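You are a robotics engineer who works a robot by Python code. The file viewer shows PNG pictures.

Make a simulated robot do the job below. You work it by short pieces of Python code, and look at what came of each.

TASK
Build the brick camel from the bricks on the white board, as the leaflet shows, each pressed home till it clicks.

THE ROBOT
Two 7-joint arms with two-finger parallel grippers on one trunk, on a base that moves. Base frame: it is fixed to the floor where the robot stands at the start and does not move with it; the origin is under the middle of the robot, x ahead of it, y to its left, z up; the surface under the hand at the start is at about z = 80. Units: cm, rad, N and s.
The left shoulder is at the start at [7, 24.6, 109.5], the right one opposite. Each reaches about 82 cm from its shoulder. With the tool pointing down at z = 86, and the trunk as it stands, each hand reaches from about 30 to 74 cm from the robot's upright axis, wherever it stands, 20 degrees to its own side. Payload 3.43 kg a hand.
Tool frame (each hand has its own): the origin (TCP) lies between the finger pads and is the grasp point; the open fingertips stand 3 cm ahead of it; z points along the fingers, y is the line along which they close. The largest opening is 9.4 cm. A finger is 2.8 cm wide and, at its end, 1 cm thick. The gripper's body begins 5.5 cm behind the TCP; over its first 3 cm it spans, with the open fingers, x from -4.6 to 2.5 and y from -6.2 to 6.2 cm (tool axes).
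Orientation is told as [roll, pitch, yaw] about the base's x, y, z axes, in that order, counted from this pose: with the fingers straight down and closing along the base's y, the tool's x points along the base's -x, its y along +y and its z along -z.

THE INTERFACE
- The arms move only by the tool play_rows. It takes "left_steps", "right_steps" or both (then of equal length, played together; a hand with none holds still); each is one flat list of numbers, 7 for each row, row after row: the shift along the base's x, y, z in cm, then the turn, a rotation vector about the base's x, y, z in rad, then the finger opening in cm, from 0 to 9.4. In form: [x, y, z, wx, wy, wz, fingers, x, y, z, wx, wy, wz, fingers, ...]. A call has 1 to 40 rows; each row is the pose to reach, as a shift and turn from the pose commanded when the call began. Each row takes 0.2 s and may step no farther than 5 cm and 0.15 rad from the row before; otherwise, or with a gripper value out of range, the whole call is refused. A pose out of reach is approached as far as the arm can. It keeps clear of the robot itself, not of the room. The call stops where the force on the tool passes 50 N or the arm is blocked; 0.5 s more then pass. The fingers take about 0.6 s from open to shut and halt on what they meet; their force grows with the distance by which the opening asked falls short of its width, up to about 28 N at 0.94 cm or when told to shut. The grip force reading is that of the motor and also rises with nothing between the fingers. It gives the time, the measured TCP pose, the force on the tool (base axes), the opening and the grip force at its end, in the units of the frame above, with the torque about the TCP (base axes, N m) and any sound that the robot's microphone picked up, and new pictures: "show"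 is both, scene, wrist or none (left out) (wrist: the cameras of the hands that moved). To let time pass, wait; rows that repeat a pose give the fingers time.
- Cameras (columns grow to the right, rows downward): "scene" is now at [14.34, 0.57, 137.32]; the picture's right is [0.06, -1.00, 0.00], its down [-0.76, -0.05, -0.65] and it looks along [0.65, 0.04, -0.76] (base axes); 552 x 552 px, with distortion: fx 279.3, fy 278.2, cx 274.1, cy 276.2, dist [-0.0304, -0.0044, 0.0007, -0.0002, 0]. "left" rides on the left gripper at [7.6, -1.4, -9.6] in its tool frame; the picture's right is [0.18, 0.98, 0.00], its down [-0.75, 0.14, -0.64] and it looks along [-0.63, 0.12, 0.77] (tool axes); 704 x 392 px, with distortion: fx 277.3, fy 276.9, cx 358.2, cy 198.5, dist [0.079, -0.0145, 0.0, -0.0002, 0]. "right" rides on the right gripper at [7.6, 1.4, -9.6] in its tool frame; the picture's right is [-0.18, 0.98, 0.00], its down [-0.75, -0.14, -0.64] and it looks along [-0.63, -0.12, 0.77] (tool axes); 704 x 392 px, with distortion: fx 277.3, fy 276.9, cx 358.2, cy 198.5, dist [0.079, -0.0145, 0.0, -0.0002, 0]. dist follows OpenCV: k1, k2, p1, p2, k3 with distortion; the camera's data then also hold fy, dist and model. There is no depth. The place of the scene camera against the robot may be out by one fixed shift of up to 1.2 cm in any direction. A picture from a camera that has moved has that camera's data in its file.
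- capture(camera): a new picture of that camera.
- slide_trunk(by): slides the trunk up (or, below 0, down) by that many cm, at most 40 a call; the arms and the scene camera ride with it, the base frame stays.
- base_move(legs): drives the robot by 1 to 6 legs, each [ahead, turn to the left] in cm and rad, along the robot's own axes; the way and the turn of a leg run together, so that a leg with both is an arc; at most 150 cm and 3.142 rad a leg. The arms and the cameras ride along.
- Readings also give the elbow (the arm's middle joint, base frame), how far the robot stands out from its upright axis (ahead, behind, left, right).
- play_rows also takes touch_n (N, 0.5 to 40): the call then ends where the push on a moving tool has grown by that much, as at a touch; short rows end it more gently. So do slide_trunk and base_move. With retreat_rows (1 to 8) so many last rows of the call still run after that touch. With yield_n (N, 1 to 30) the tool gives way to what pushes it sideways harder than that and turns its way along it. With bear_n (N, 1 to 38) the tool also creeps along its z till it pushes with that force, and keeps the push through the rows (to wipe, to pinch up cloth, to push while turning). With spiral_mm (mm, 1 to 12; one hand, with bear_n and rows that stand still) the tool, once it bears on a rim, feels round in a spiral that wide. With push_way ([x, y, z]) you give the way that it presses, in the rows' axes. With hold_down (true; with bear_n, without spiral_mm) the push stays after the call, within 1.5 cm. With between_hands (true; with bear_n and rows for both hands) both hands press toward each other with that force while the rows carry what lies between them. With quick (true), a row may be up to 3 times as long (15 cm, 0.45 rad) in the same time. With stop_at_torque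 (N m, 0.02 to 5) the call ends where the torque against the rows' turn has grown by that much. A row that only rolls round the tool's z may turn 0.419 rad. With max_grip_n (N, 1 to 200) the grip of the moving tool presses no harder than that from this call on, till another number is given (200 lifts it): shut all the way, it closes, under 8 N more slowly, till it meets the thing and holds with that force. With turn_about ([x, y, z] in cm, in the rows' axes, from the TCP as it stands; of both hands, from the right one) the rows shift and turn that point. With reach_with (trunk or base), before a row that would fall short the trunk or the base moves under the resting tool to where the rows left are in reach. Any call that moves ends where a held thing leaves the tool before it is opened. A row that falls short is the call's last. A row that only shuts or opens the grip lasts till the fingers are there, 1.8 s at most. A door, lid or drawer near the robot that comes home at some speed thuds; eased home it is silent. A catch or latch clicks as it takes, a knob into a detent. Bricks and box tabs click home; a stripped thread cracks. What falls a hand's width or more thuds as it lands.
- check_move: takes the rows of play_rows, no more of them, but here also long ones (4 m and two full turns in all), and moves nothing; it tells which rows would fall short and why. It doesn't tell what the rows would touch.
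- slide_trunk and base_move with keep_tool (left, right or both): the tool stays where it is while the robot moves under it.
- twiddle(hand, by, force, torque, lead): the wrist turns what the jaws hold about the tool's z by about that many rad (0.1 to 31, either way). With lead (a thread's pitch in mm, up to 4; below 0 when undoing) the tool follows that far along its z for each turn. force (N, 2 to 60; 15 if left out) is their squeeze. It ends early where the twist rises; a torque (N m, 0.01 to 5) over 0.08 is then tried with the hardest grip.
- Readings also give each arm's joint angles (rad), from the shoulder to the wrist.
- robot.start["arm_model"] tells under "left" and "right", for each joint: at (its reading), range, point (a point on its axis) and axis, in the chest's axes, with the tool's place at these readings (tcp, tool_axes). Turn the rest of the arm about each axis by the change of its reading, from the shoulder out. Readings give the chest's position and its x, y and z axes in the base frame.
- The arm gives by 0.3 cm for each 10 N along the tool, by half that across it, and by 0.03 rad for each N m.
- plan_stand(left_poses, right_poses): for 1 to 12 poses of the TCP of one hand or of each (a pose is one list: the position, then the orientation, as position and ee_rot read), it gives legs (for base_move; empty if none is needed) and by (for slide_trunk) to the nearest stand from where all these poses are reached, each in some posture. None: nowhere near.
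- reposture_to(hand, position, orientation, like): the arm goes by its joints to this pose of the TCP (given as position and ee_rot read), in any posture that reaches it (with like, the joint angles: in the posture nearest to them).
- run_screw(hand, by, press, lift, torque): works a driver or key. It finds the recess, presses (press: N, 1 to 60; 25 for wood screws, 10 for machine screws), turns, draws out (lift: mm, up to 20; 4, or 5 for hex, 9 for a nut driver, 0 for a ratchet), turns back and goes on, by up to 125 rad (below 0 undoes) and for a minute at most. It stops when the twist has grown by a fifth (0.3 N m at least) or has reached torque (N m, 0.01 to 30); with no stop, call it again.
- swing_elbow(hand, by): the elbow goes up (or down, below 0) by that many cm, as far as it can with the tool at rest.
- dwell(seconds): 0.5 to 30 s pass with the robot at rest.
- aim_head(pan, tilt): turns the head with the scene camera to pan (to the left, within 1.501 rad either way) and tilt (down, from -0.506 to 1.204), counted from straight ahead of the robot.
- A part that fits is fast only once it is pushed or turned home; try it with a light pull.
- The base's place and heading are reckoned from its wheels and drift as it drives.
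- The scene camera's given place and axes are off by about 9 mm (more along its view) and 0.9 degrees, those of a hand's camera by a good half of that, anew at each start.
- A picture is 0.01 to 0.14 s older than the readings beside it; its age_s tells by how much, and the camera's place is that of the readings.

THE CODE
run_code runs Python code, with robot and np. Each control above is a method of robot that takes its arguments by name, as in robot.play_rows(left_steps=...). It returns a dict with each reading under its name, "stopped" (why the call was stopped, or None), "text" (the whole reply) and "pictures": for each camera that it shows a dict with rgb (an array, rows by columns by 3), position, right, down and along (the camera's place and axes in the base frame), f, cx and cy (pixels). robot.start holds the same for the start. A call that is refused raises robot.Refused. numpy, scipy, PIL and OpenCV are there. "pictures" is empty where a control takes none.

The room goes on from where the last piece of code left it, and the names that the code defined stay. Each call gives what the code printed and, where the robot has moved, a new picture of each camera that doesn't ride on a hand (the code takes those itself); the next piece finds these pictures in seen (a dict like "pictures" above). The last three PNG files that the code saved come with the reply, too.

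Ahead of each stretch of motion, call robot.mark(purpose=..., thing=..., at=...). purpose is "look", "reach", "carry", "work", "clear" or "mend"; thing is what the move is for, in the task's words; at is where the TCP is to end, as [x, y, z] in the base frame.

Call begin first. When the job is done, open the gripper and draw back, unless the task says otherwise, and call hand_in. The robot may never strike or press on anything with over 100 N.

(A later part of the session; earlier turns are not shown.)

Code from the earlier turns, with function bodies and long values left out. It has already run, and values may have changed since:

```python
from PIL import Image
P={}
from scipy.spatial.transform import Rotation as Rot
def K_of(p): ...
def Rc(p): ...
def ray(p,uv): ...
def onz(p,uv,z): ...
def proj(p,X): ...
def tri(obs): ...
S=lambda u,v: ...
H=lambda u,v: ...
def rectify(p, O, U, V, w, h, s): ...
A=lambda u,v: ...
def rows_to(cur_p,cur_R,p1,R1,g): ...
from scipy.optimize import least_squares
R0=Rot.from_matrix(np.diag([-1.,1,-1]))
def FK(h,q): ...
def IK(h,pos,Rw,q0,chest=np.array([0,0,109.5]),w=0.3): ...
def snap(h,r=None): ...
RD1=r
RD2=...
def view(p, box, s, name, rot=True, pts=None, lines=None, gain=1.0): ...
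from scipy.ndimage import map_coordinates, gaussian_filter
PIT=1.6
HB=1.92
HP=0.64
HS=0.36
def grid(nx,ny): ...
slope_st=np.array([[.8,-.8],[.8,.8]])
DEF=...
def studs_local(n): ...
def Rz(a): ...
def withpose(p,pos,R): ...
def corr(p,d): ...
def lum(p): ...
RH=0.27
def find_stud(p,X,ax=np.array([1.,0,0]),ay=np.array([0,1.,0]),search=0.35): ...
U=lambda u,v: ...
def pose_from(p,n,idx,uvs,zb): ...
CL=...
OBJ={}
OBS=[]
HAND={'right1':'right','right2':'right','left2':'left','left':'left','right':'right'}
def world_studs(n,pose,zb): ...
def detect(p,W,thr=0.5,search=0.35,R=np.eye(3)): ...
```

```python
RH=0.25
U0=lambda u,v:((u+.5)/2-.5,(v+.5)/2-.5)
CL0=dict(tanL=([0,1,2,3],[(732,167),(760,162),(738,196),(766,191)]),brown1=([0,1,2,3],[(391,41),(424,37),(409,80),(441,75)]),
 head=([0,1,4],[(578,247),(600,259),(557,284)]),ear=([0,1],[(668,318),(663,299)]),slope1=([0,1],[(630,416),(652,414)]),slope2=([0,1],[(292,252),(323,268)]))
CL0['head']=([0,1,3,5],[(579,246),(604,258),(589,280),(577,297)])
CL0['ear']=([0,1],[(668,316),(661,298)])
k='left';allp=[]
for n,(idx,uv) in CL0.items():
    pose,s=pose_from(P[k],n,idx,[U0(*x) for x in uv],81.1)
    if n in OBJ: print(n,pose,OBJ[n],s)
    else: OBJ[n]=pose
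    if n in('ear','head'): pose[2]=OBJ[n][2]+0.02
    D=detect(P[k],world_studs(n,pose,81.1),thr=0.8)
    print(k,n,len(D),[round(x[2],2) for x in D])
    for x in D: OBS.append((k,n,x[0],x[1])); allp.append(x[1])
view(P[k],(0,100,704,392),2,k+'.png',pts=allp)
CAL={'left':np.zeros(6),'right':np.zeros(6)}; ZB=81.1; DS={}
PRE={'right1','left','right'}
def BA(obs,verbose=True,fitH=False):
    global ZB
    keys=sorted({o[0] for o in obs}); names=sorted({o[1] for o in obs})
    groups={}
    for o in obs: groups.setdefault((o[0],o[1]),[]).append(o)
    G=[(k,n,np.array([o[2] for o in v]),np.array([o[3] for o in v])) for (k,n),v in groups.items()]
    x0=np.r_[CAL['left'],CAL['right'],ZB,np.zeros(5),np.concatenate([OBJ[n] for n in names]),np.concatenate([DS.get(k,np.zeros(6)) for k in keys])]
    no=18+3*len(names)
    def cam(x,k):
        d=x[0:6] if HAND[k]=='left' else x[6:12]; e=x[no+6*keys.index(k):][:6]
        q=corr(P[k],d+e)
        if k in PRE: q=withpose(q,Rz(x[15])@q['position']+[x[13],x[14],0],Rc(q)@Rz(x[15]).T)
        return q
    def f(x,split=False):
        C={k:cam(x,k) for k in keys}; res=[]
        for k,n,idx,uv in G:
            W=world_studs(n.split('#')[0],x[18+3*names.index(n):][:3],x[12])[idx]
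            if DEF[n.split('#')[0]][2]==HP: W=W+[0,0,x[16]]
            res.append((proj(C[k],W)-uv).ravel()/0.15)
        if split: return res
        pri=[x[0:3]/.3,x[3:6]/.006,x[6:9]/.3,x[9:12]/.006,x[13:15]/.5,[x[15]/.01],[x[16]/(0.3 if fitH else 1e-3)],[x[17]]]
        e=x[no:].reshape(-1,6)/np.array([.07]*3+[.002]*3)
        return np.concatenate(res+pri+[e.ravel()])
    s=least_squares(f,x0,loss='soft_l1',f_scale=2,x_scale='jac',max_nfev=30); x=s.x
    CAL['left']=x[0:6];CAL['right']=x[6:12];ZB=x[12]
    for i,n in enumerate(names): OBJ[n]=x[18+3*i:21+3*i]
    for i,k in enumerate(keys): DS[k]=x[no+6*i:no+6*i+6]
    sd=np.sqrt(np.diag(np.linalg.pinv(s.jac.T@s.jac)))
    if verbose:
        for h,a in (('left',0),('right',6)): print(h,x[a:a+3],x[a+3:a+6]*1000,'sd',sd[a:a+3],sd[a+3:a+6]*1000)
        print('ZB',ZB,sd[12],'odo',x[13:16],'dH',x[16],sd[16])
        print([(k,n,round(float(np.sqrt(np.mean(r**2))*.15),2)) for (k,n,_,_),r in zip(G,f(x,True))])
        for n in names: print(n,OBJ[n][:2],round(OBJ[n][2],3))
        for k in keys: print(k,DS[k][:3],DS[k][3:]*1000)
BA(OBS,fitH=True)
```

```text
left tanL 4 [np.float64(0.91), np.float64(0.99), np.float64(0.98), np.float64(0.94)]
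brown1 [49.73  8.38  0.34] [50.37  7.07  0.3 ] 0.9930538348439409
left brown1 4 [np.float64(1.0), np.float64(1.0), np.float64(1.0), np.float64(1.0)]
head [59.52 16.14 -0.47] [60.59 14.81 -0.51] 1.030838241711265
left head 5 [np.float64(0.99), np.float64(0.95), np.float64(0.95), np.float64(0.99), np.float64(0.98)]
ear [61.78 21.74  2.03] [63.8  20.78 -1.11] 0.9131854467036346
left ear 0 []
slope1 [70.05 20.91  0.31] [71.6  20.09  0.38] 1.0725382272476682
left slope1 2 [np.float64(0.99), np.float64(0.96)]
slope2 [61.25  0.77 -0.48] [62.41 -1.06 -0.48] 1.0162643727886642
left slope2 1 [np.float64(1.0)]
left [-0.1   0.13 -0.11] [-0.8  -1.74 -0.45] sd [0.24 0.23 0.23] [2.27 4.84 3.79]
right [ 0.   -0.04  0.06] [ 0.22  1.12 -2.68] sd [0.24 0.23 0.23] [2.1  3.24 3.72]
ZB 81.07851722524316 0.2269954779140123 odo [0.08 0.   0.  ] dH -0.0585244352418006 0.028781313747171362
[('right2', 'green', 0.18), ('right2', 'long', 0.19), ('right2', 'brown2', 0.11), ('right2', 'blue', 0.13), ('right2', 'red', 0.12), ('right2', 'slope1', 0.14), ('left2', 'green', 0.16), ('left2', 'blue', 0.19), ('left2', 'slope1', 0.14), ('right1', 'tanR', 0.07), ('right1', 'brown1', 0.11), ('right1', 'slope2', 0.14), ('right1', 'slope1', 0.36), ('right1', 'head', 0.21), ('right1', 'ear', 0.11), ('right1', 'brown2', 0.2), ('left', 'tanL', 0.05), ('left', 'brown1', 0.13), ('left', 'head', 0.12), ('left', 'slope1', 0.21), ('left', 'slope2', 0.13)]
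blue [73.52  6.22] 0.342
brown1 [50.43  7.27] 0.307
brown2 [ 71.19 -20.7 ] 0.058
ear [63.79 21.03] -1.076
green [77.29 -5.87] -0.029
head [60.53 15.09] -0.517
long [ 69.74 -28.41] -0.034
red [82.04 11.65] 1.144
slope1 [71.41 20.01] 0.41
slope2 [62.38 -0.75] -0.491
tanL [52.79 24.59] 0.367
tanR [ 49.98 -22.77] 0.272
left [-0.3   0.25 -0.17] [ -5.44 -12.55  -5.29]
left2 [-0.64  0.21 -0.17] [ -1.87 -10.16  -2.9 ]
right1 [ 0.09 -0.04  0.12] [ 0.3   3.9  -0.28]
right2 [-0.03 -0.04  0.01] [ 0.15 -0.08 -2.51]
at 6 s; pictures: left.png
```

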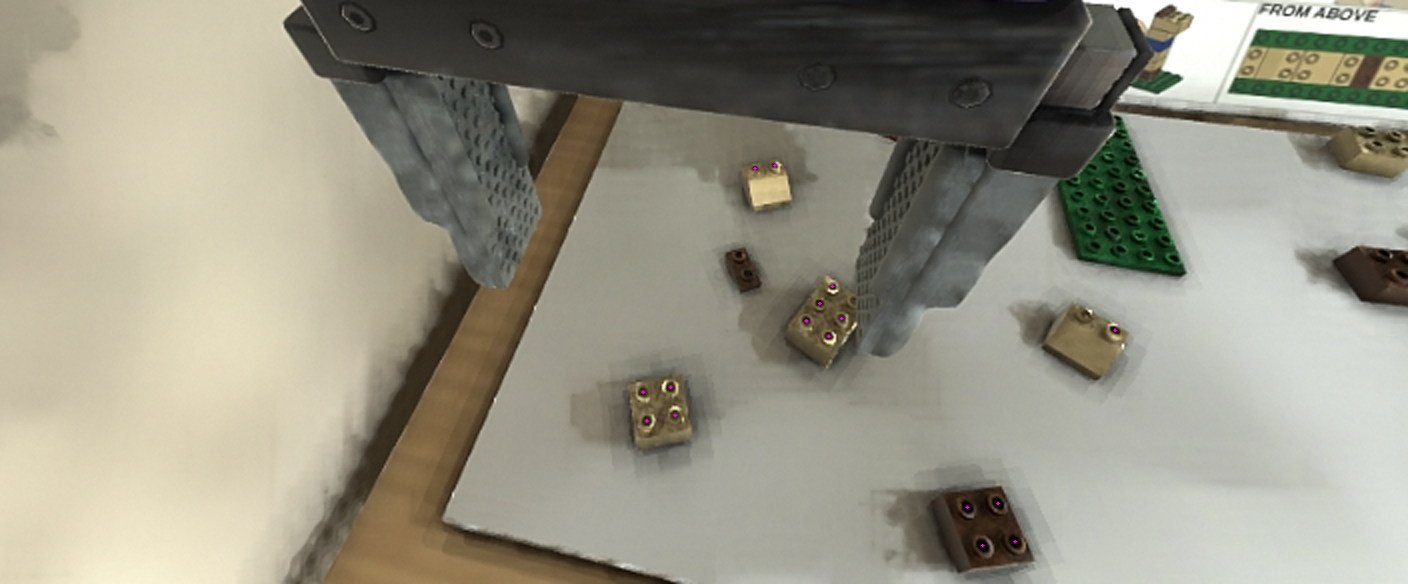

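```python
a=view(P['right1'],(120,0,360,270),5,None,gain=1.5);b=view(P['right1'],(360,0,600,270),5,None,gain=1.5)
Image.fromarray(a).save('a.png');Image.fromarray(b).save('b.png')
view(P['left2'],(120,50,600,290),3,'c.png',gain=1.5)
np.set_printoptions(precision=3)
for k,r,h in (('left',robot.start,'left'),('right',robot.start,'right'),('right1',RD1,'right'),('right2',RD2,'right'),('left2',RD2,'left')):
    Rt=(Rot.from_euler('xyz',r[h+'_ee_rot'])*R0).as_matrix()
    print(k,Rt.T@(P[k]['position']-np.array(r[h+'_position'])),(Rc(P[k])@Rt).ravel())
```

```text
left [ 7.621 -1.332 -9.622] [ 0.184  0.983  0.001 -0.753  0.141 -0.643 -0.632  0.118  0.766]
right [ 7.79  1.57 -9.7 ] [-0.184  0.983  0.001 -0.753 -0.14  -0.643 -0.632 -0.119  0.766]
right1 [ 7.674  1.361 -9.634] [-0.183  0.983  0.    -0.752 -0.14  -0.644 -0.633 -0.118  0.765]
right2 [ 7.778  1.392 -9.644] [-0.184  0.983 -0.001 -0.754 -0.142 -0.642 -0.631 -0.118  0.767]
left2 [ 7.421 -1.442 -9.461] [ 0.186  0.983 -0.001 -0.755  0.142 -0.641 -0.629  0.12   0.768]
at 6 s; pictures: a.png, b.png, c.png
```

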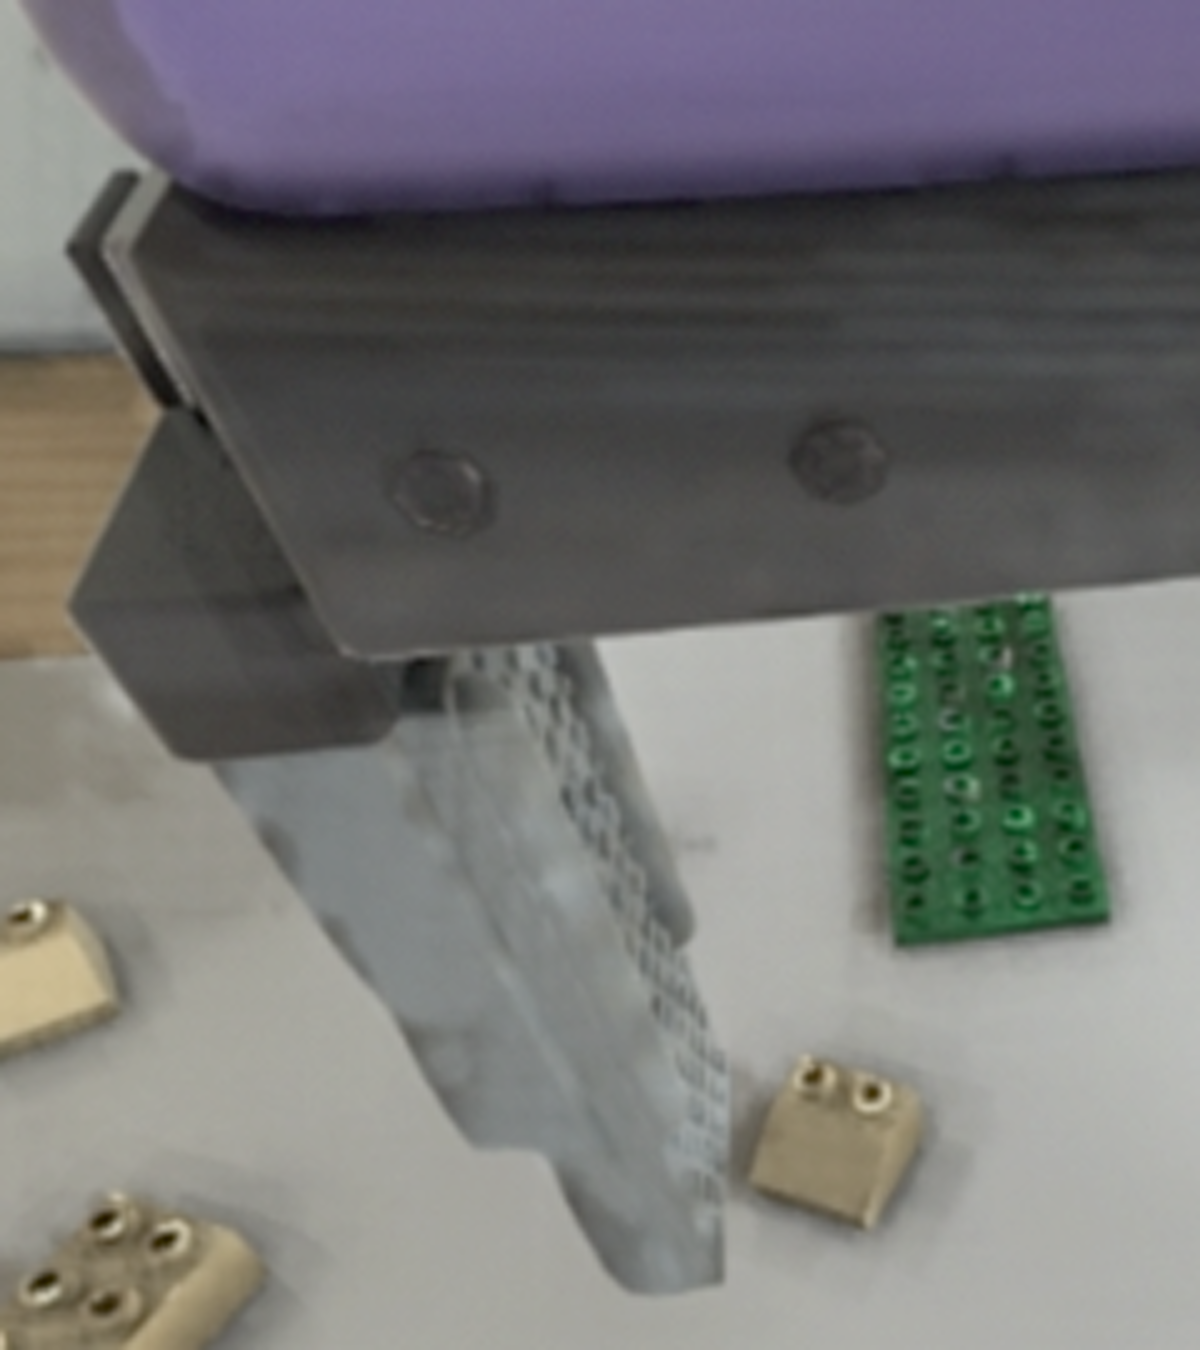

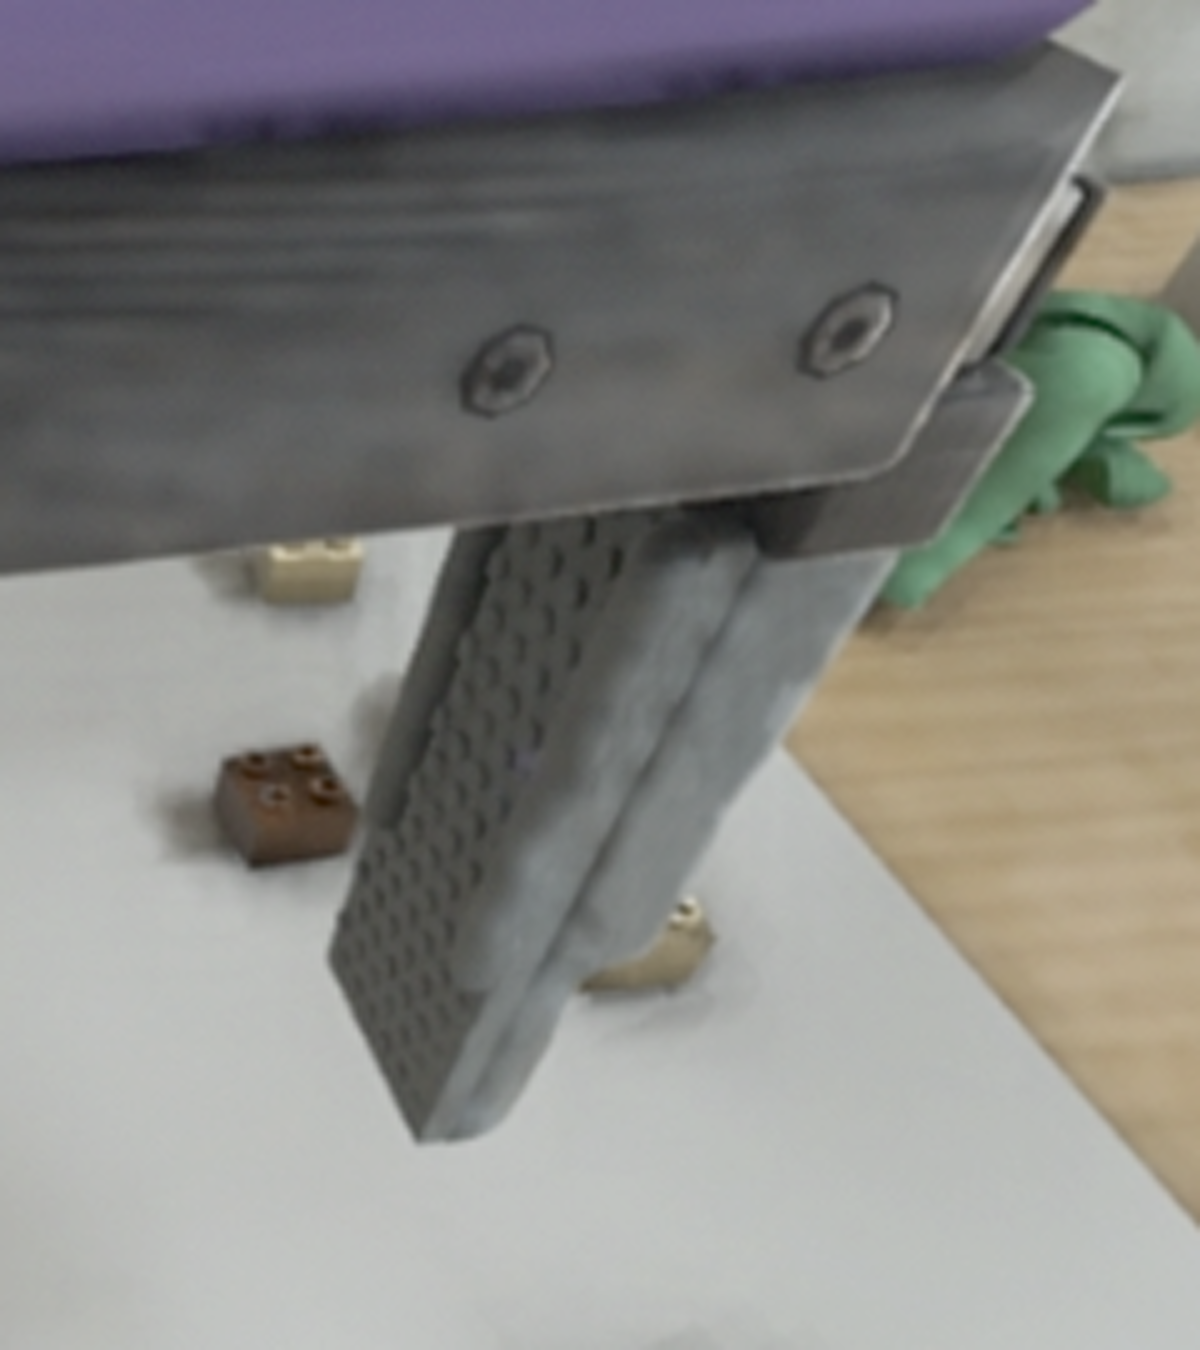

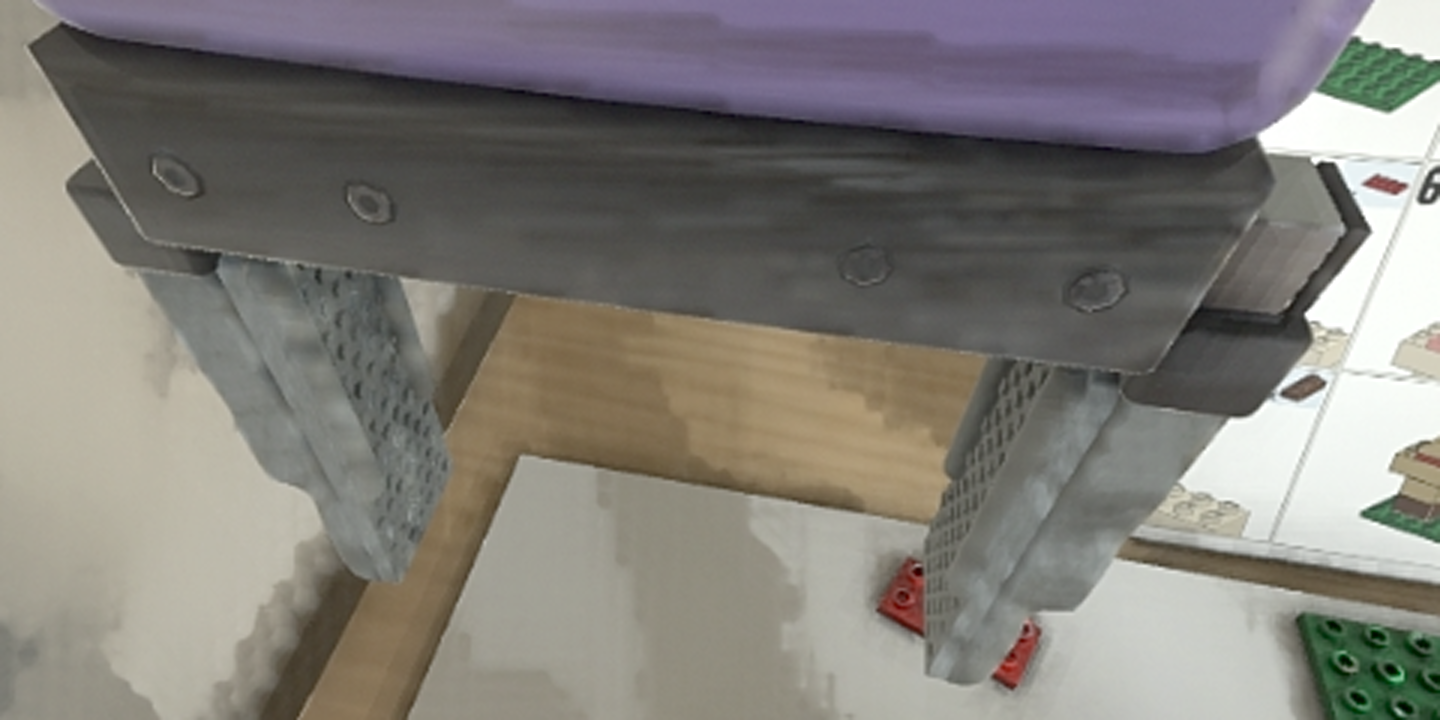

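```python
def UV(x0,y0,s,u,v): return (703-(x0+(u+.5)/s-.5),391-(y0+(v+.5)/s-.5))
GF={'right':[UV(120,0,5,440,490),UV(120,0,5,840,458),UV(360,0,5,508,370),UV(360,0,5,850,331),UV(120,0,5,347,655),UV(360,0,5,893,468),UV(120,0,5,723,1282),UV(360,0,5,419,1141),UV(360,0,5,329,957)],
    'left':[UV(120,50,3,*a) for a in [(177,176),(370,203),(866,265),(1096,288),(146,239),(1155,372),(401,582),(926,675),(452,465)]]}
def nominal(h):
    s=1 if h=='right' else -1
    M=np.array([[-.184*s,.983,0],[-.7535,-.141*s,-.6425],[-.6315,-.1185*s,.7663]]);Uu,_,V=np.linalg.svd(M)
    p={k:P['right2'][k] for k in('f','fy','cx','cy','dist')}
    return withpose(p,[7.62,1.42*s,-9.6],Uu@V)
NOM={h:nominal(h) for h in('left','right')}
GP=np.array([2.4,4.2,2.3,-6.2,5.2,-5.5,1.0])
def gpts(h,g):
    xs,y1,y2,zs,yc,zc,w=g
    return np.array([[xs,y1,zs],[xs,y2,zs],[xs,-y2,zs],[xs,-y1,zs],[xs,yc,zc],[xs,-yc,zc],[w,4.7,3],[w,-4.7,3],[-w,-4.7 if h=='right' else 4.7,3]])
def gres(cl,cr,g):
    sg=np.array([.7]*4+[1]*2+[.8]*3)[:,None]
    return np.concatenate([((proj(corr(NOM[h],c),gpts(h,g))-GF[h])/sg).ravel() for h,c in(('left',cl),('right',cr))]+[[(g[0]-2.3)/.5,(g[5]+5.5)/.3]])
def f(x): return np.r_[gres(x[:6],x[6:12],x[12:]),x[0:3]/.3,x[3:6]/.006,x[6:9]/.3,x[9:12]/.006]
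s=least_squares(f,np.r_[np.zeros(12),GP]);print(s.x[:6],s.x[6:12],s.x[12:]);print(s.fun.round(1))
print(np.sqrt(np.diag(np.linalg.inv(s.jac.T@s.jac))))
```

```text
[-0.161  0.392 -0.867  0.006  0.001 -0.003] [ 0.33  -0.659 -0.573 -0.001  0.005 -0.005] [ 2.232  3.917  2.149 -6.107  4.651 -5.293  1.319]
[-0.1 -0.1 -0.   0.4 -0.1  0.8 -0.5 -0.2  0.2 -0.5  1.  -0.3  0.7  0.3 -0.7 -0.  -0.  -0.9 -0.1 -0.1 -0.3 -0.3 -0.3 -0.4  0.5  0.1  0.4 -0.  -0.6  0.7  0.7
 -0.2 -0.1  0.1  0.2  0.5 -0.1  0.7 -0.5  1.3 -2.9  0.9  0.2 -0.5  1.1 -2.2 -1.9 -0.2  0.8 -0.9]
[0.05  0.066 0.06  0.004 0.003 0.002 0.055 0.067 0.059 0.004 0.004 0.002 0.094 0.061 0.035 0.068 0.072 0.077 0.024]
at 6 s; pictures: none, as the robot has not moved
```

```python
GP=np.r_[s.x[12:],3.0,4.7]
def gpts(h,g):
    xs,y1,y2,zs,yc,zc,w,zt,yt=g
    return np.array([[xs,y1,zs],[xs,y2,zs],[xs,-y2,zs],[xs,-y1,zs],[xs,yc,zc],[xs,-yc,zc],[w,yt,zt],[w,-yt,zt],[-w,-yt if h=='right' else yt,zt]])
def gres(cl,cr,g):
    sg=np.array([.7]*4+[1]*2+[.8]*3)[:,None]
    return np.concatenate([((proj(corr(NOM[h],c),gpts(h,g))-GF[h])/sg).ravel() for h,c in(('left',cl),('right',cr))]+[[(g[0]-2.3)/.5,(g[5]+5.5)/.3,(g[7]-3)/.15,(g[8]-4.7)/.08]])
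ZTOUCH=[]
def base(n): return n.split('#')[0]
def BA(obs,verbose=True,its=6):
    global ZB,GP
    keys=sorted({o[0] for o in obs}); names=sorted({o[1] for o in obs})
    groups={}
    for o in obs: groups.setdefault((o[0],o[1]),[]).append(o)
    G=[(k,n,np.array([o[2] for o in v]),np.array([o[3] for o in v])) for (k,n),v in groups.items()]
    x=np.r_[CAL['left'],CAL['right'],ZB,np.zeros(5),GP,np.concatenate([OBJ[n] for n in names]),np.concatenate([DS.get(k,np.zeros(6)) for k in keys])]
    n0=27; no=n0+3*len(names)
    def cam(x,k):
        d=x[0:6] if HAND[k]=='left' else x[6:12]; e=x[no+6*keys.index(k):][:6]
        q=corr(P[k],d+e)
        if k in PRE: q=withpose(q,Rz(x[15])@q['position']+[x[13],x[14],0],Rc(q)@Rz(x[15]).T)
        return q
    def f(x,split=False):
        C={k:cam(x,k) for k in keys}; res=[]
        for k,n,idx,uv in G:
            W=world_studs(base(n),x[n0+3*names.index(n):][:3],x[12])[idx]
            if DEF[base(n)][2]==HP: W=W+[0,0,x[16]]
            res.append((proj(C[k],W)-uv).ravel()/0.2)
        if split: return res
        pri=[x[0:3]/[.3,.3,.5],x[3:6]/.006,x[6:9]/[.3,.3,.5],x[9:12]/.006,x[13:15]/.5,[x[15]/.01],[x[16]/0.05],[x[17]],gres(x[:6],x[6:12],x[18:27]),[(x[12]-z)/.08 for z in ZTOUCH]]
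        e=x[no:].reshape(-1,6)/np.array([.08]*3+[.002]*3)
        return np.concatenate(res+pri+[e.ravel()])
    m=2*len(obs)
    for it in range(its):
        r0=f(x); J=np.array([(f(x+1e-5*np.eye(len(x))[i])-r0)/1e-5 for i in range(len(x))]).T
        w=np.ones(len(r0)); 
        if it>1: w[:m]=1/np.sqrt(1+(r0[:m]/2)**2)
        x=x-np.linalg.lstsq(J*w[:,None],r0*w,rcond=None)[0]
    CAL['left']=x[0:6];CAL['right']=x[6:12];ZB=x[12];GP=x[18:27]
    for i,n in enumerate(names): OBJ[n]=x[n0+3*i:n0+3+3*i]
    for i,k in enumerate(keys): DS[k]=x[no+6*i:no+6*i+6]
    sd=np.sqrt(np.diag(np.linalg.pinv(J.T@J)))
    if verbose:
        for h,a in (('left',0),('right',6)): print(h,x[a:a+3],x[a+3:a+6]*1000,'sd',sd[a:a+3],sd[a+3:a+6]*1000)
        print('ZB',ZB,sd[12],'odo',x[13:16],'dH',x[16],sd[16],'GP',GP)
        print([(k,n,round(float(np.sqrt(np.mean(r**2))*.2),2)) for (k,n,_,_),r in zip(G,f(x,True))])
        for n in names: print(n,OBJ[n])
        for k in keys: print(k,DS[k][:3],DS[k][3:]*1000)
BA(OBS)
def cam(k): return corr(P[k],CAL[HAND[k]]+DS.get(k,0))
print('leaflet foot',onz(cam('right2'),[U(530,400),U(855,357)],ZB-1),'board far edge',onz(cam('right2'),[U(530,413),U(1087,351)],ZB))
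print('tanF',onz(cam('left'),[U0(15,429),U0(24,440)],ZB+2.28),onz(cam('right2'),[U(977,411),U(947,415)],ZB))
```

```text
left [-0.085  0.333 -0.845] [ 2.164 -5.138 -2.249] sd [0.027 0.082 0.187] [1.811 1.844 1.566]
right [ 0.295 -0.701 -0.535] [-4.373  6.881 -4.685] sd [0.029 0.082 0.184] [1.875 1.76  1.556]
ZB 81.25585062569562 0.18157477738906105 odo [ 0.293  0.289 -0.001] dH -0.001345258577919282 0.02444471475070451 GP [ 2.301  3.875  2.125 -6.108  4.601 -5.302  1.323  2.987  4.666]
[('right2', 'green', 0.17), ('right2', 'long', 0.13), ('right2', 'brown2', 0.1), ('right2', 'blue', 0.08), ('right2', 'red', 0.13), ('right2', 'slope1', 0.09), ('left2', 'green', 0.14), ('left2', 'blue', 0.08), ('left2', 'slope1', 0.07), ('right1', 'tanR', 0.07), ('right1', 'brown1', 0.09), ('right1', 'slope2', 0.12), ('right1', 'slope1', 0.12), ('right1', 'head', 0.19), ('right1', 'ear', 0.11), ('right1', 'brown2', 0.17), ('left', 'tanL', 0.05), ('left', 'brown1', 0.09), ('left', 'head', 0.09), ('left', 'slope1', 0.17), ('left', 'slope2', 0.09)]
blue [72.925  6.857  0.344]
brown1 [49.871  7.889  0.309]
brown2 [ 70.647 -19.998   0.057]
ear [63.188 21.636 -1.073]
green [76.705 -5.2   -0.024]
head [59.964 15.736 -0.516]
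long [ 69.223 -27.658  -0.037]
red [81.434 12.329  1.147]
slope1 [70.792 20.688  0.41 ]
slope2 [61.813 -0.045 -0.516]
tanL [52.257 25.266  0.366]
tanR [ 49.45  -22.009   0.272]
left [-0.009 -0.007 -0.057] [ 0.644 -1.598  0.003]
left2 [-0.034 -0.001 -0.095] [-0.821 -0.701  0.017]
right1 [ 0.033 -0.044  0.118] [0.978 1.253 0.879]
right2 [0.045 0.035 0.02 ] [-0.967 -0.244 -0.111]
leaflet foot [[ 88.41    3.174  80.256]
 [ 88.459 -21.259  80.256]] board far edge [[ 86.405   2.927  81.256]
 [ 85.291 -37.103  81.256]]
tanF [[ 81.117 -24.804  83.536]
 [ 82.287 -24.823  83.536]] [[ 81.46  -26.867  81.256]
 [ 81.468 -24.783  81.256]]
at 6 s; pictures: none, as the robot has not moved
```

```python
from scipy.ndimage import gaussian_filter1d
LAST=RD2; GRIP={'left':9.4,'right':9.4}
def cur(h):
    return np.array(LAST[h+'_position'],float),Rot.from_euler('xyz',LAST[h+'_ee_rot'])
def yaw_of(h):
    y=cur(h)[1].as_euler('xyz')[2]
    if h=='right' and y<-1.6: y+=2*np.pi
    return y
def curve(h,wps,v=17,w=0.55,rnd=2.0,n=None):
    # wps: absolute [x,y,z,yaw,opening]; returns dense curve and its duration
    p0,Rr=cur(h); W=np.array([list(p0)+[yaw_of(h),GRIP[h]]]+[list(a) for a in wps],float)
    seg=np.maximum(np.maximum(np.linalg.norm(np.diff(W[:,:3],axis=0),axis=1)/v,np.abs(np.diff(W[:,3]))/w),np.abs(np.diff(W[:,4]))/14)+1e-4
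    t=np.r_[0,np.cumsum(seg)]; tt=np.linspace(0,t[-1],400)
    C=np.stack([np.interp(tt,t,W[:,i]) for i in range(5)],1)
    if len(W)>2:
        sg=rnd/v/t[-1]*400*0.6; E=np.r_[2*C[0]-C[:0:-1],C,2*C[-1]-C[-2::-1]]
        C=gaussian_filter1d(E,sg,axis=0,mode='nearest')[399:799]; C[-1]=W[-1]; C[0]=W[0]
    return C,t[-1]
def rows_of(h,C,n,delay=0,total=None):
    p0,Rr=cur(h); y0=yaw_of(h); tilt0=Rot.from_euler('z',-y0)*Rr
    a=min(2.5/n,.5); u=(np.arange(200)+.5)/200; sp=np.minimum(1,np.minimum(u,1-u)/a); sp=np.sin(sp*np.pi/2)**1.3; s=np.r_[0,np.cumsum(sp)]/sp.sum()
    out=[]
    for i in range(1,(total or n)+1):
        f=np.interp(np.clip((i-delay)/n,0,1),np.linspace(0,1,201),s); c=np.array([np.interp(f*399,np.arange(400),C[:,k]) for k in range(5)])
        Rt=Rot.from_euler('z',c[3])*Rot.from_rotvec(tilt0.as_rotvec()*(1-f))
        rv=(Rt*Rr.inv()).as_rotvec()
        out+=list(c[:3]-p0)+list(rv)+[float(np.clip(c[4],0,9.4))]
    return [float(x) for x in out]
def brief(r,hs):
    for h in hs: print(h,'pos',r[h+'_position'],'rot',r[h+'_ee_rot'],'F',r[h+'_contact_force'],'M',r[h+'_moment'],'w',r[h+'_gripper_width'],'g',r[h+'_gripper_force'],'q',r[h+'_joint angles'],'el',r[h+'_elbow'])
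    known=('left_','right_','trunk','robot x','stands','chest','head pan')
    print(' | '.join(l for l in r['text'].split('\n') if not l.startswith(known)),'| chest z',r['chest position'][2])
def play(check=False,**kw):
    global LAST
    hs=[h for h in('left','right') if h+'_steps' in kw]
    if check:
        t=robot.check_move(**{h+'_steps':kw[h+'_steps'] for h in hs})['text']
        if 'every row is in reach' not in t: raise RuntimeError(t)
    r=robot.play_rows(**kw); LAST=r
    for h in hs: GRIP[h]=kw[h+'_steps'][-1]
    brief(r,hs); return r
def go(delay={},v=17,dry=False,**paths):
    cs={h:curve(h,w,v=v) for h,w in paths.items()}
    ns={h:max(int(np.ceil(c[1]/0.2+2)),3) for h,c in cs.items()}; tot=max(ns[h]+delay.get(h,0) for h in ns)
    kw={h+'_steps':rows_of(h,cs[h][0],ns[h],delay.get(h,0),tot) for h in cs}
    if dry:
        print(tot,robot.check_move(**kw)['text']); return kw
    return play(check=True,**kw)
NS=[0]
def shot(h):
    NS[0]+=1; k=f'{h[0]}{NS[0]}'; P[k]=robot.capture(camera=h)['pictures'][h]; HAND[k]=h; P[k]['_r']=LAST; return k
def tool_of(q,h):
    # tool pose (position, rotation from the down pose) that belongs to the true camera pose q
    n=corr(NOM[h],CAL[h]); Rt=Rc(q).T@Rc(n); return np.array(q['position'])-Rt@n['position'],Rot.from_matrix(Rt)*R0.inv()
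def look(k,names,thr=0.8,add=True,search=0.4):
    q=cam(k); pts=[]
    for n in names:
        for it in range(2):
            D=detect(q,world_studs(base(n),OBJ[n],ZB),thr=thr,search=search if it==0 else .12)
            if len(D)<2: print(n,'not seen',len(D)); break
            idx=[d[0] for d in D]; uv=np.array([d[1] for d in D])
            s=least_squares(lambda x:(proj(q,world_studs(base(n),x,ZB)[idx])-uv).ravel(),OBJ[n],loss='soft_l1',f_scale=.4); OBJ[n]=s.x
        else:
            print(n,len(D),s.x,'rms',np.sqrt(np.mean(s.fun**2)).round(2)); pts+=list(uv)
            if add: OBS.extend((k,n,i,u) for i,u in zip(idx,uv))
    return pts
g=OBJ['green']
robot.mark(purpose='reach',thing='green base plate',at=[g[0]-.5,g[1],84.3])
go(right=[[g[0]-1.5,g[1],93,g[2],8.6],[g[0]-.5,g[1],87,g[2],8.0]])
k=shot('right'); pts=look(k,['green','blue','red']); print(tool_of(cam(k),'right')[0])
view(P[k],(0,0,704,392),2,'a.png',pts=pts)
```

```text
right pos [76.13, -5.11, 87.02] rot [-0.002, -0.005, -0.022] F [-1.1, 0.0, 0.4] M [-0.03, -0.01, 0.03] w 7.96 g 0.1 q [2.154, -0.024, 0.553, 1.346, -0.253, -1.117, 1.018] el [53.02, -22.14, 123.38]
clock: 8.1 | right joints allow a turn about the tool's z of: [1.92, -4.538] | chest z 109.53
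green 40 [76.727 -5.153 -0.024] rms 0.29
blue 4 [72.94   6.979  0.341] rms 0.23
red 7 [81.498 12.474  1.143] rms 0.12
[75.942 -5.047 87.19 ]
at 8 s; pictures: scene, a.png
```

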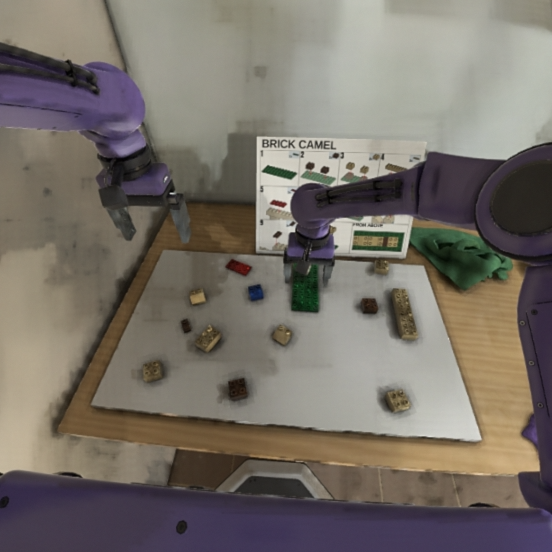

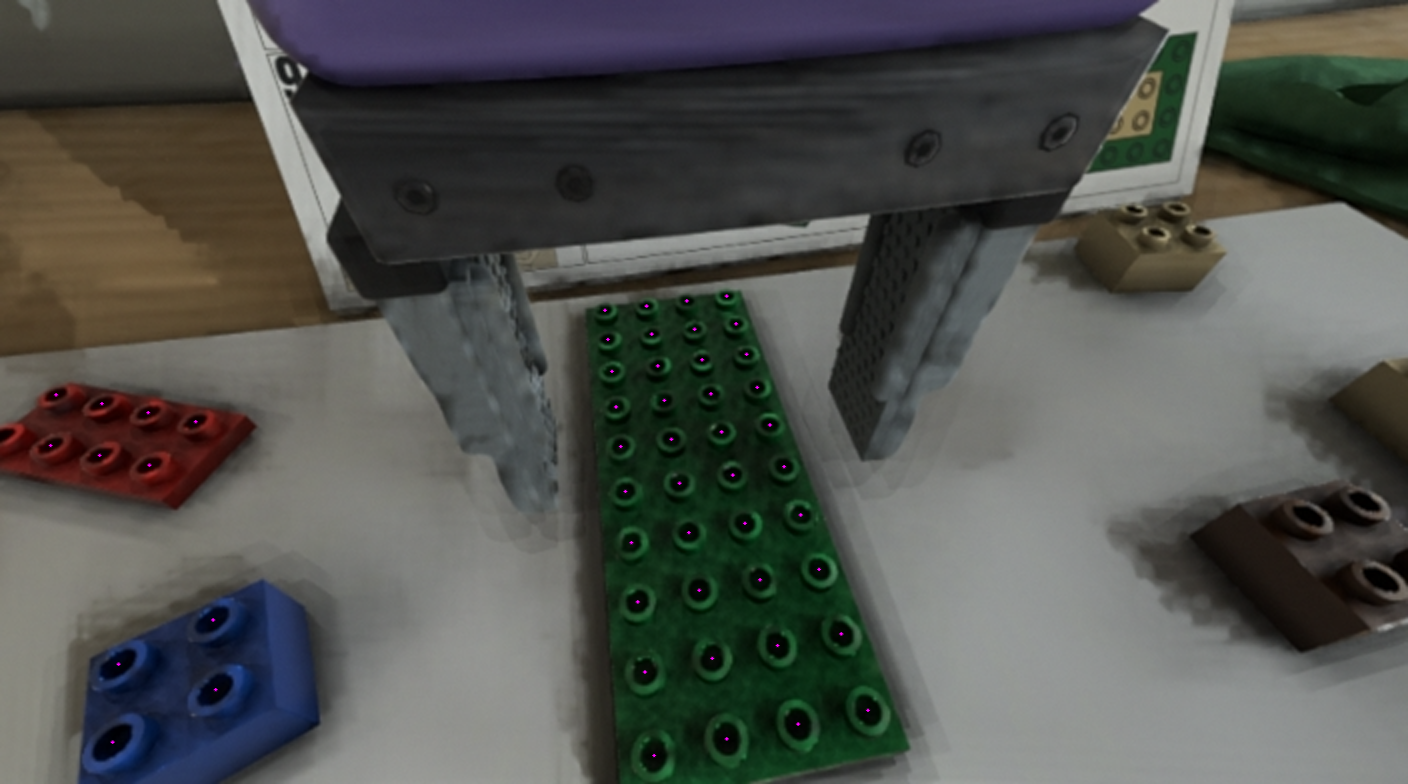

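```python
OBJ['tanF']=pose_from(cam(k),'tanF',[0,1,2,3],[U(1199,232),U(1157,236),U(1175,209),U(1134,212)],ZB)[0]
look(k,['tanF','brown2']); BA(OBS,verbose=False); print(ZB,CAL,OBJ['green'],OBJ['tanF'],DS[k])
tp,tR=tool_of(cam(k),'right'); print(tp,tR.as_rotvec())
g=OBJ['green']; dy=g[1]+np.sin(g[2])*(tp[0]-g[0])-tp[1]; rv=(Rot.from_euler('z',g[2])*tR.inv()).as_rotvec()
need=tp[2]-(ZB+3); print(dy,rv,need)
zs=[.5,1.0,1.5,2.0]+list(np.arange(2.3,need+.6,.15))
rows=[]
for i,z in enumerate(zs):
    f=min(1,(i+1)/4); rows+=[0,dy*f,-z,*(rv*f),7.6 if i>0 else 7.6]
rows+=[0,0,.12,0,0,0,7.6]
r=play(right_steps=[float(x) for x in rows],touch_n=3,retreat_rows=1)
k=shot('right'); pts=look(k,['green']); print(tool_of(cam(k),'right')[0])
view(P[k],(150,80,550,392),3,'a.png',pts=pts)
```

```text
tanF 4 [ 83.239 -25.216  -0.183] rms 0.19
brown2 3 [ 70.658 -20.072   0.063] rms 0.09
81.27794660262553 {'left': array([-0.085,  0.328, -0.843,  0.002, -0.005, -0.002]), 'right': array([ 0.294, -0.703, -0.531, -0.005,  0.007, -0.005])} [76.709 -5.174 -0.024] [ 83.129 -25.076  -0.183] [-0.031 -0.027  0.064  0.     0.     0.   ]
[75.954 -5.079 87.122] [-0.002 -0.005 -0.022]
-0.07638298650774544 [ 0.002  0.005 -0.002] 2.844134543064442
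right pos [76.03, -5.13, 87.93] rot [-0.004, -0.005, -0.022] F [0.8, 0.2, -0.7] M [-0.04, -0.02, 0.03] w 7.58 g 0.1 q [2.178, -0.03, 0.548, 1.354, -0.229, -1.129, 1.014] el [52.55, -22.45, 123.96]
clock: 11.2 | right joints allow a turn about the tool's z of: [1.745, -4.712] | a touch in row 9; it went on from row 13 | chest z 109.52
green 40 [76.75  -5.24  -0.024] rms 0.17
[75.872 -5.114 88.092]
at 11 s; pictures: scene, a.png
```

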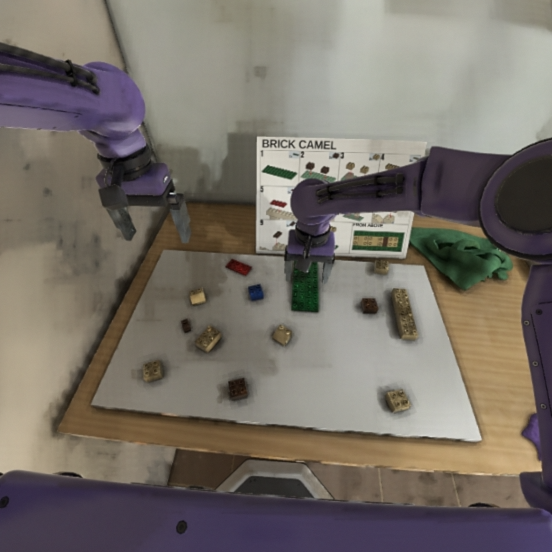

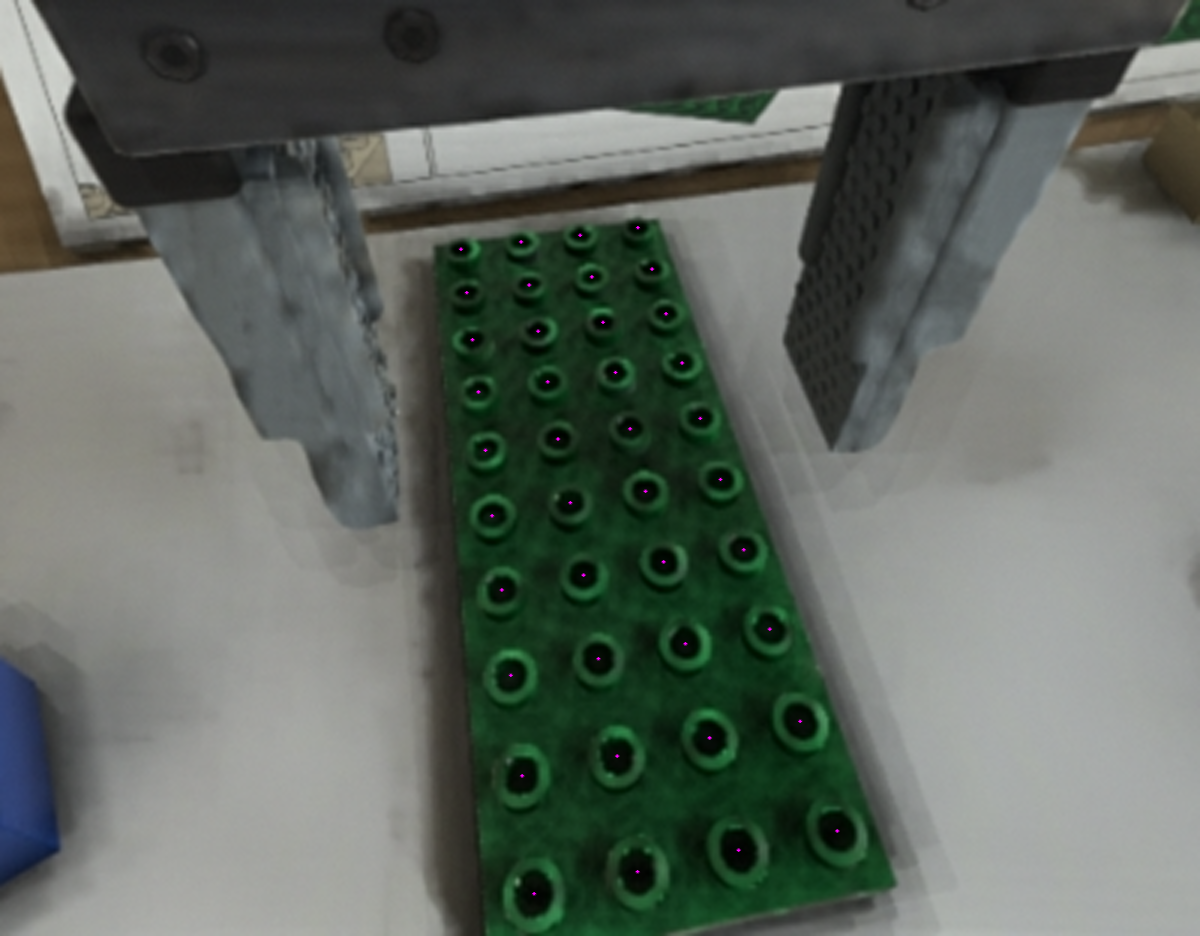

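```python
BA(OBS,verbose=False); tp,tR=tool_of(cam(k),'right'); print(ZB,tp,tR.as_rotvec(),OBJ['green'])
print('contact at tool z - ZB =',tp[2]-3.47-ZB)
g=OBJ['green']; dy=g[1]+np.sin(g[2])*(tp[0]-g[0])-tp[1]; rv=(Rot.from_euler('z',g[2])*tR.inv()).as_rotvec()
robot.mark(purpose='reach',thing='green base plate',at=[76,-5.2,84.55])
rows=[]
for f in (.2,.55,.85,.97,1): rows+=[0,dy*f,-3.37*f,*(rv*f),7.6]
r=play(right_steps=[float(x) for x in rows])
k=shot('right'); pts=look(k,['green']); BA(OBS,verbose=False); print(ZB,tool_of(cam(k),'right')[0],tool_of(cam(k),'right')[1].as_rotvec())
r=play(right_steps=[0,0,0,0,0,0,5.0],max_grip_n=200)
k=shot('right'); view(P[k],(150,80,550,392),3,'a.png')
```

```text
81.2979997607844 [75.853 -5.072 88.054] [-0.003 -0.005 -0.023] [76.706 -5.186 -0.024]
contact at tool z - ZB = 3.286132830932388
right pos [75.93, -5.18, 84.84] rot [0.004, 0.005, -0.023] F [-0.4, 0.3, -0.6] M [0.0, -0.03, 0.01] w 7.58 g 0.1 q [2.108, -0.042, 0.525, 1.33, -0.25, -1.073, 0.988] el [53.05, -21.8, 122.22]
clock: 12.5 | right joints allow a turn about the tool's z of: [1.92, -4.538] | chest z 109.53
green 40 [76.601 -5.15  -0.024] rms 0.19
81.28981417406693 [75.911 -5.195 84.764] [ 0.005  0.006 -0.023]
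right pos [75.82, -5.23, 84.7] rot [0.004, 0.005, -0.023] F [0.7, -0.5, 1.2] M [-0.02, 0.01, -0.04] w 6.26 g 27.9 q [2.112, -0.042, 0.525, 1.335, -0.25, -1.07, 0.988] el [53.05, -21.8, 122.22]
clock: 13.0 | right joints allow a turn about the tool's z of: [1.92, -4.538] | chest z 109.53
at 13 s; pictures: scene, a.png
```

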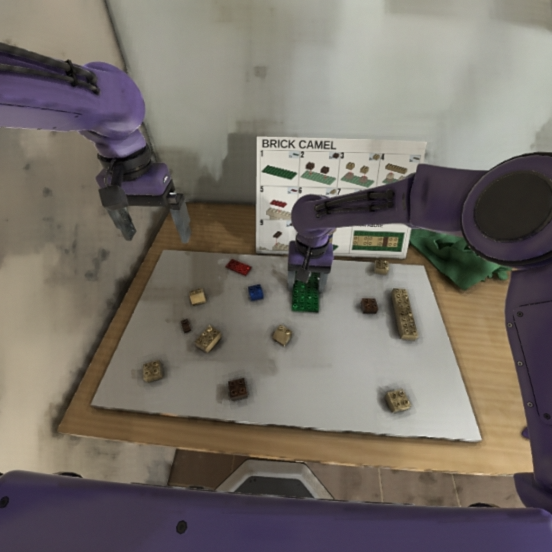

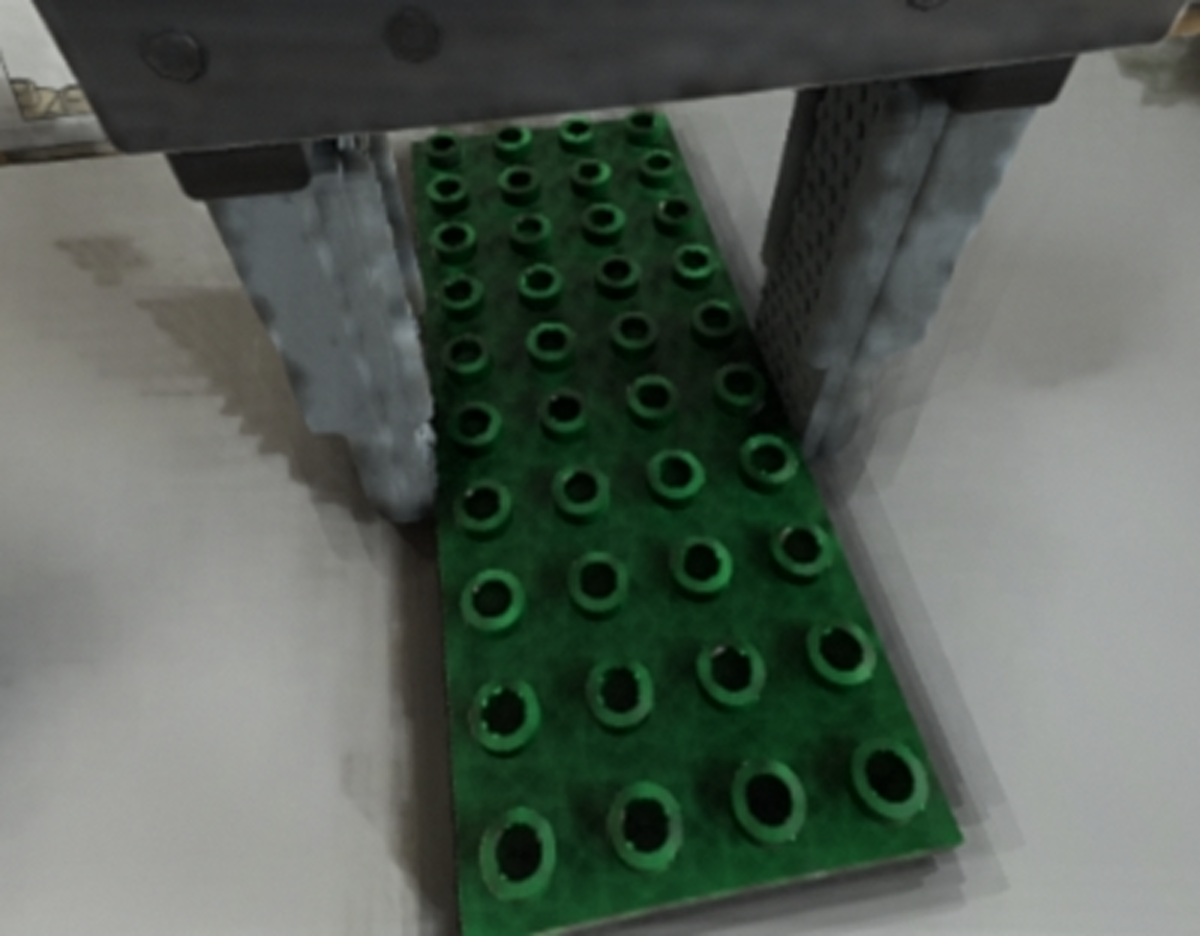

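```python
kheld=k
robot.mark(purpose='carry',thing='green base plate',at=[61.3,-10,84.7])
r=play(right_steps=[0,0,.25,0,0,0,5.0, 0,0,.6,0,0,0,5.0],touch_n=4)
if r['stopped'] is None and 'touch' not in r['text']:
    go(right=[[74.8,-6.5,86.4,-0.02,5],[71,-10,86.4,-0.01,5],[61.6,-10,86.2,0,5],[61.3,-10,85.3,0,5]],v=12)
k=shot('right'); view(P[k],(0,0,704,392),2,'a.png')
```

```text
right pos [76.02, -5.28, 85.29] rot [0.006, 0.005, -0.023] F [0.6, -0.1, 0.0] M [0.0, -0.01, -0.01] w 6.26 g 27.7 q [2.122, -0.04, 0.529, 1.332, -0.241, -1.084, 0.99] el [53.06, -21.77, 122.51]
clock: 13.9 | right joints allow a turn about the tool's z of: [1.92, -4.538] | chest z 109.53
right pos [68.3, -10.03, 86.19] rot [0.001, -0.004, -0.013] F [0.1, -0.2, -0.2] M [0.0, 0.03, 0.01] w 4.99 g 0.0 q [2.363, 0.091, 0.48, 1.798, -0.379, -0.862, 1.012] el [49.78, -25.8, 128.44]
clock: 15.7 | right joints allow a turn about the tool's z of: [1.745, -4.712] | stopped in row 8 (right hand): the held thing left the tool; the commanded pose is now the measured one | chest z 109.56
at 16 s; pictures: scene, a.png
```

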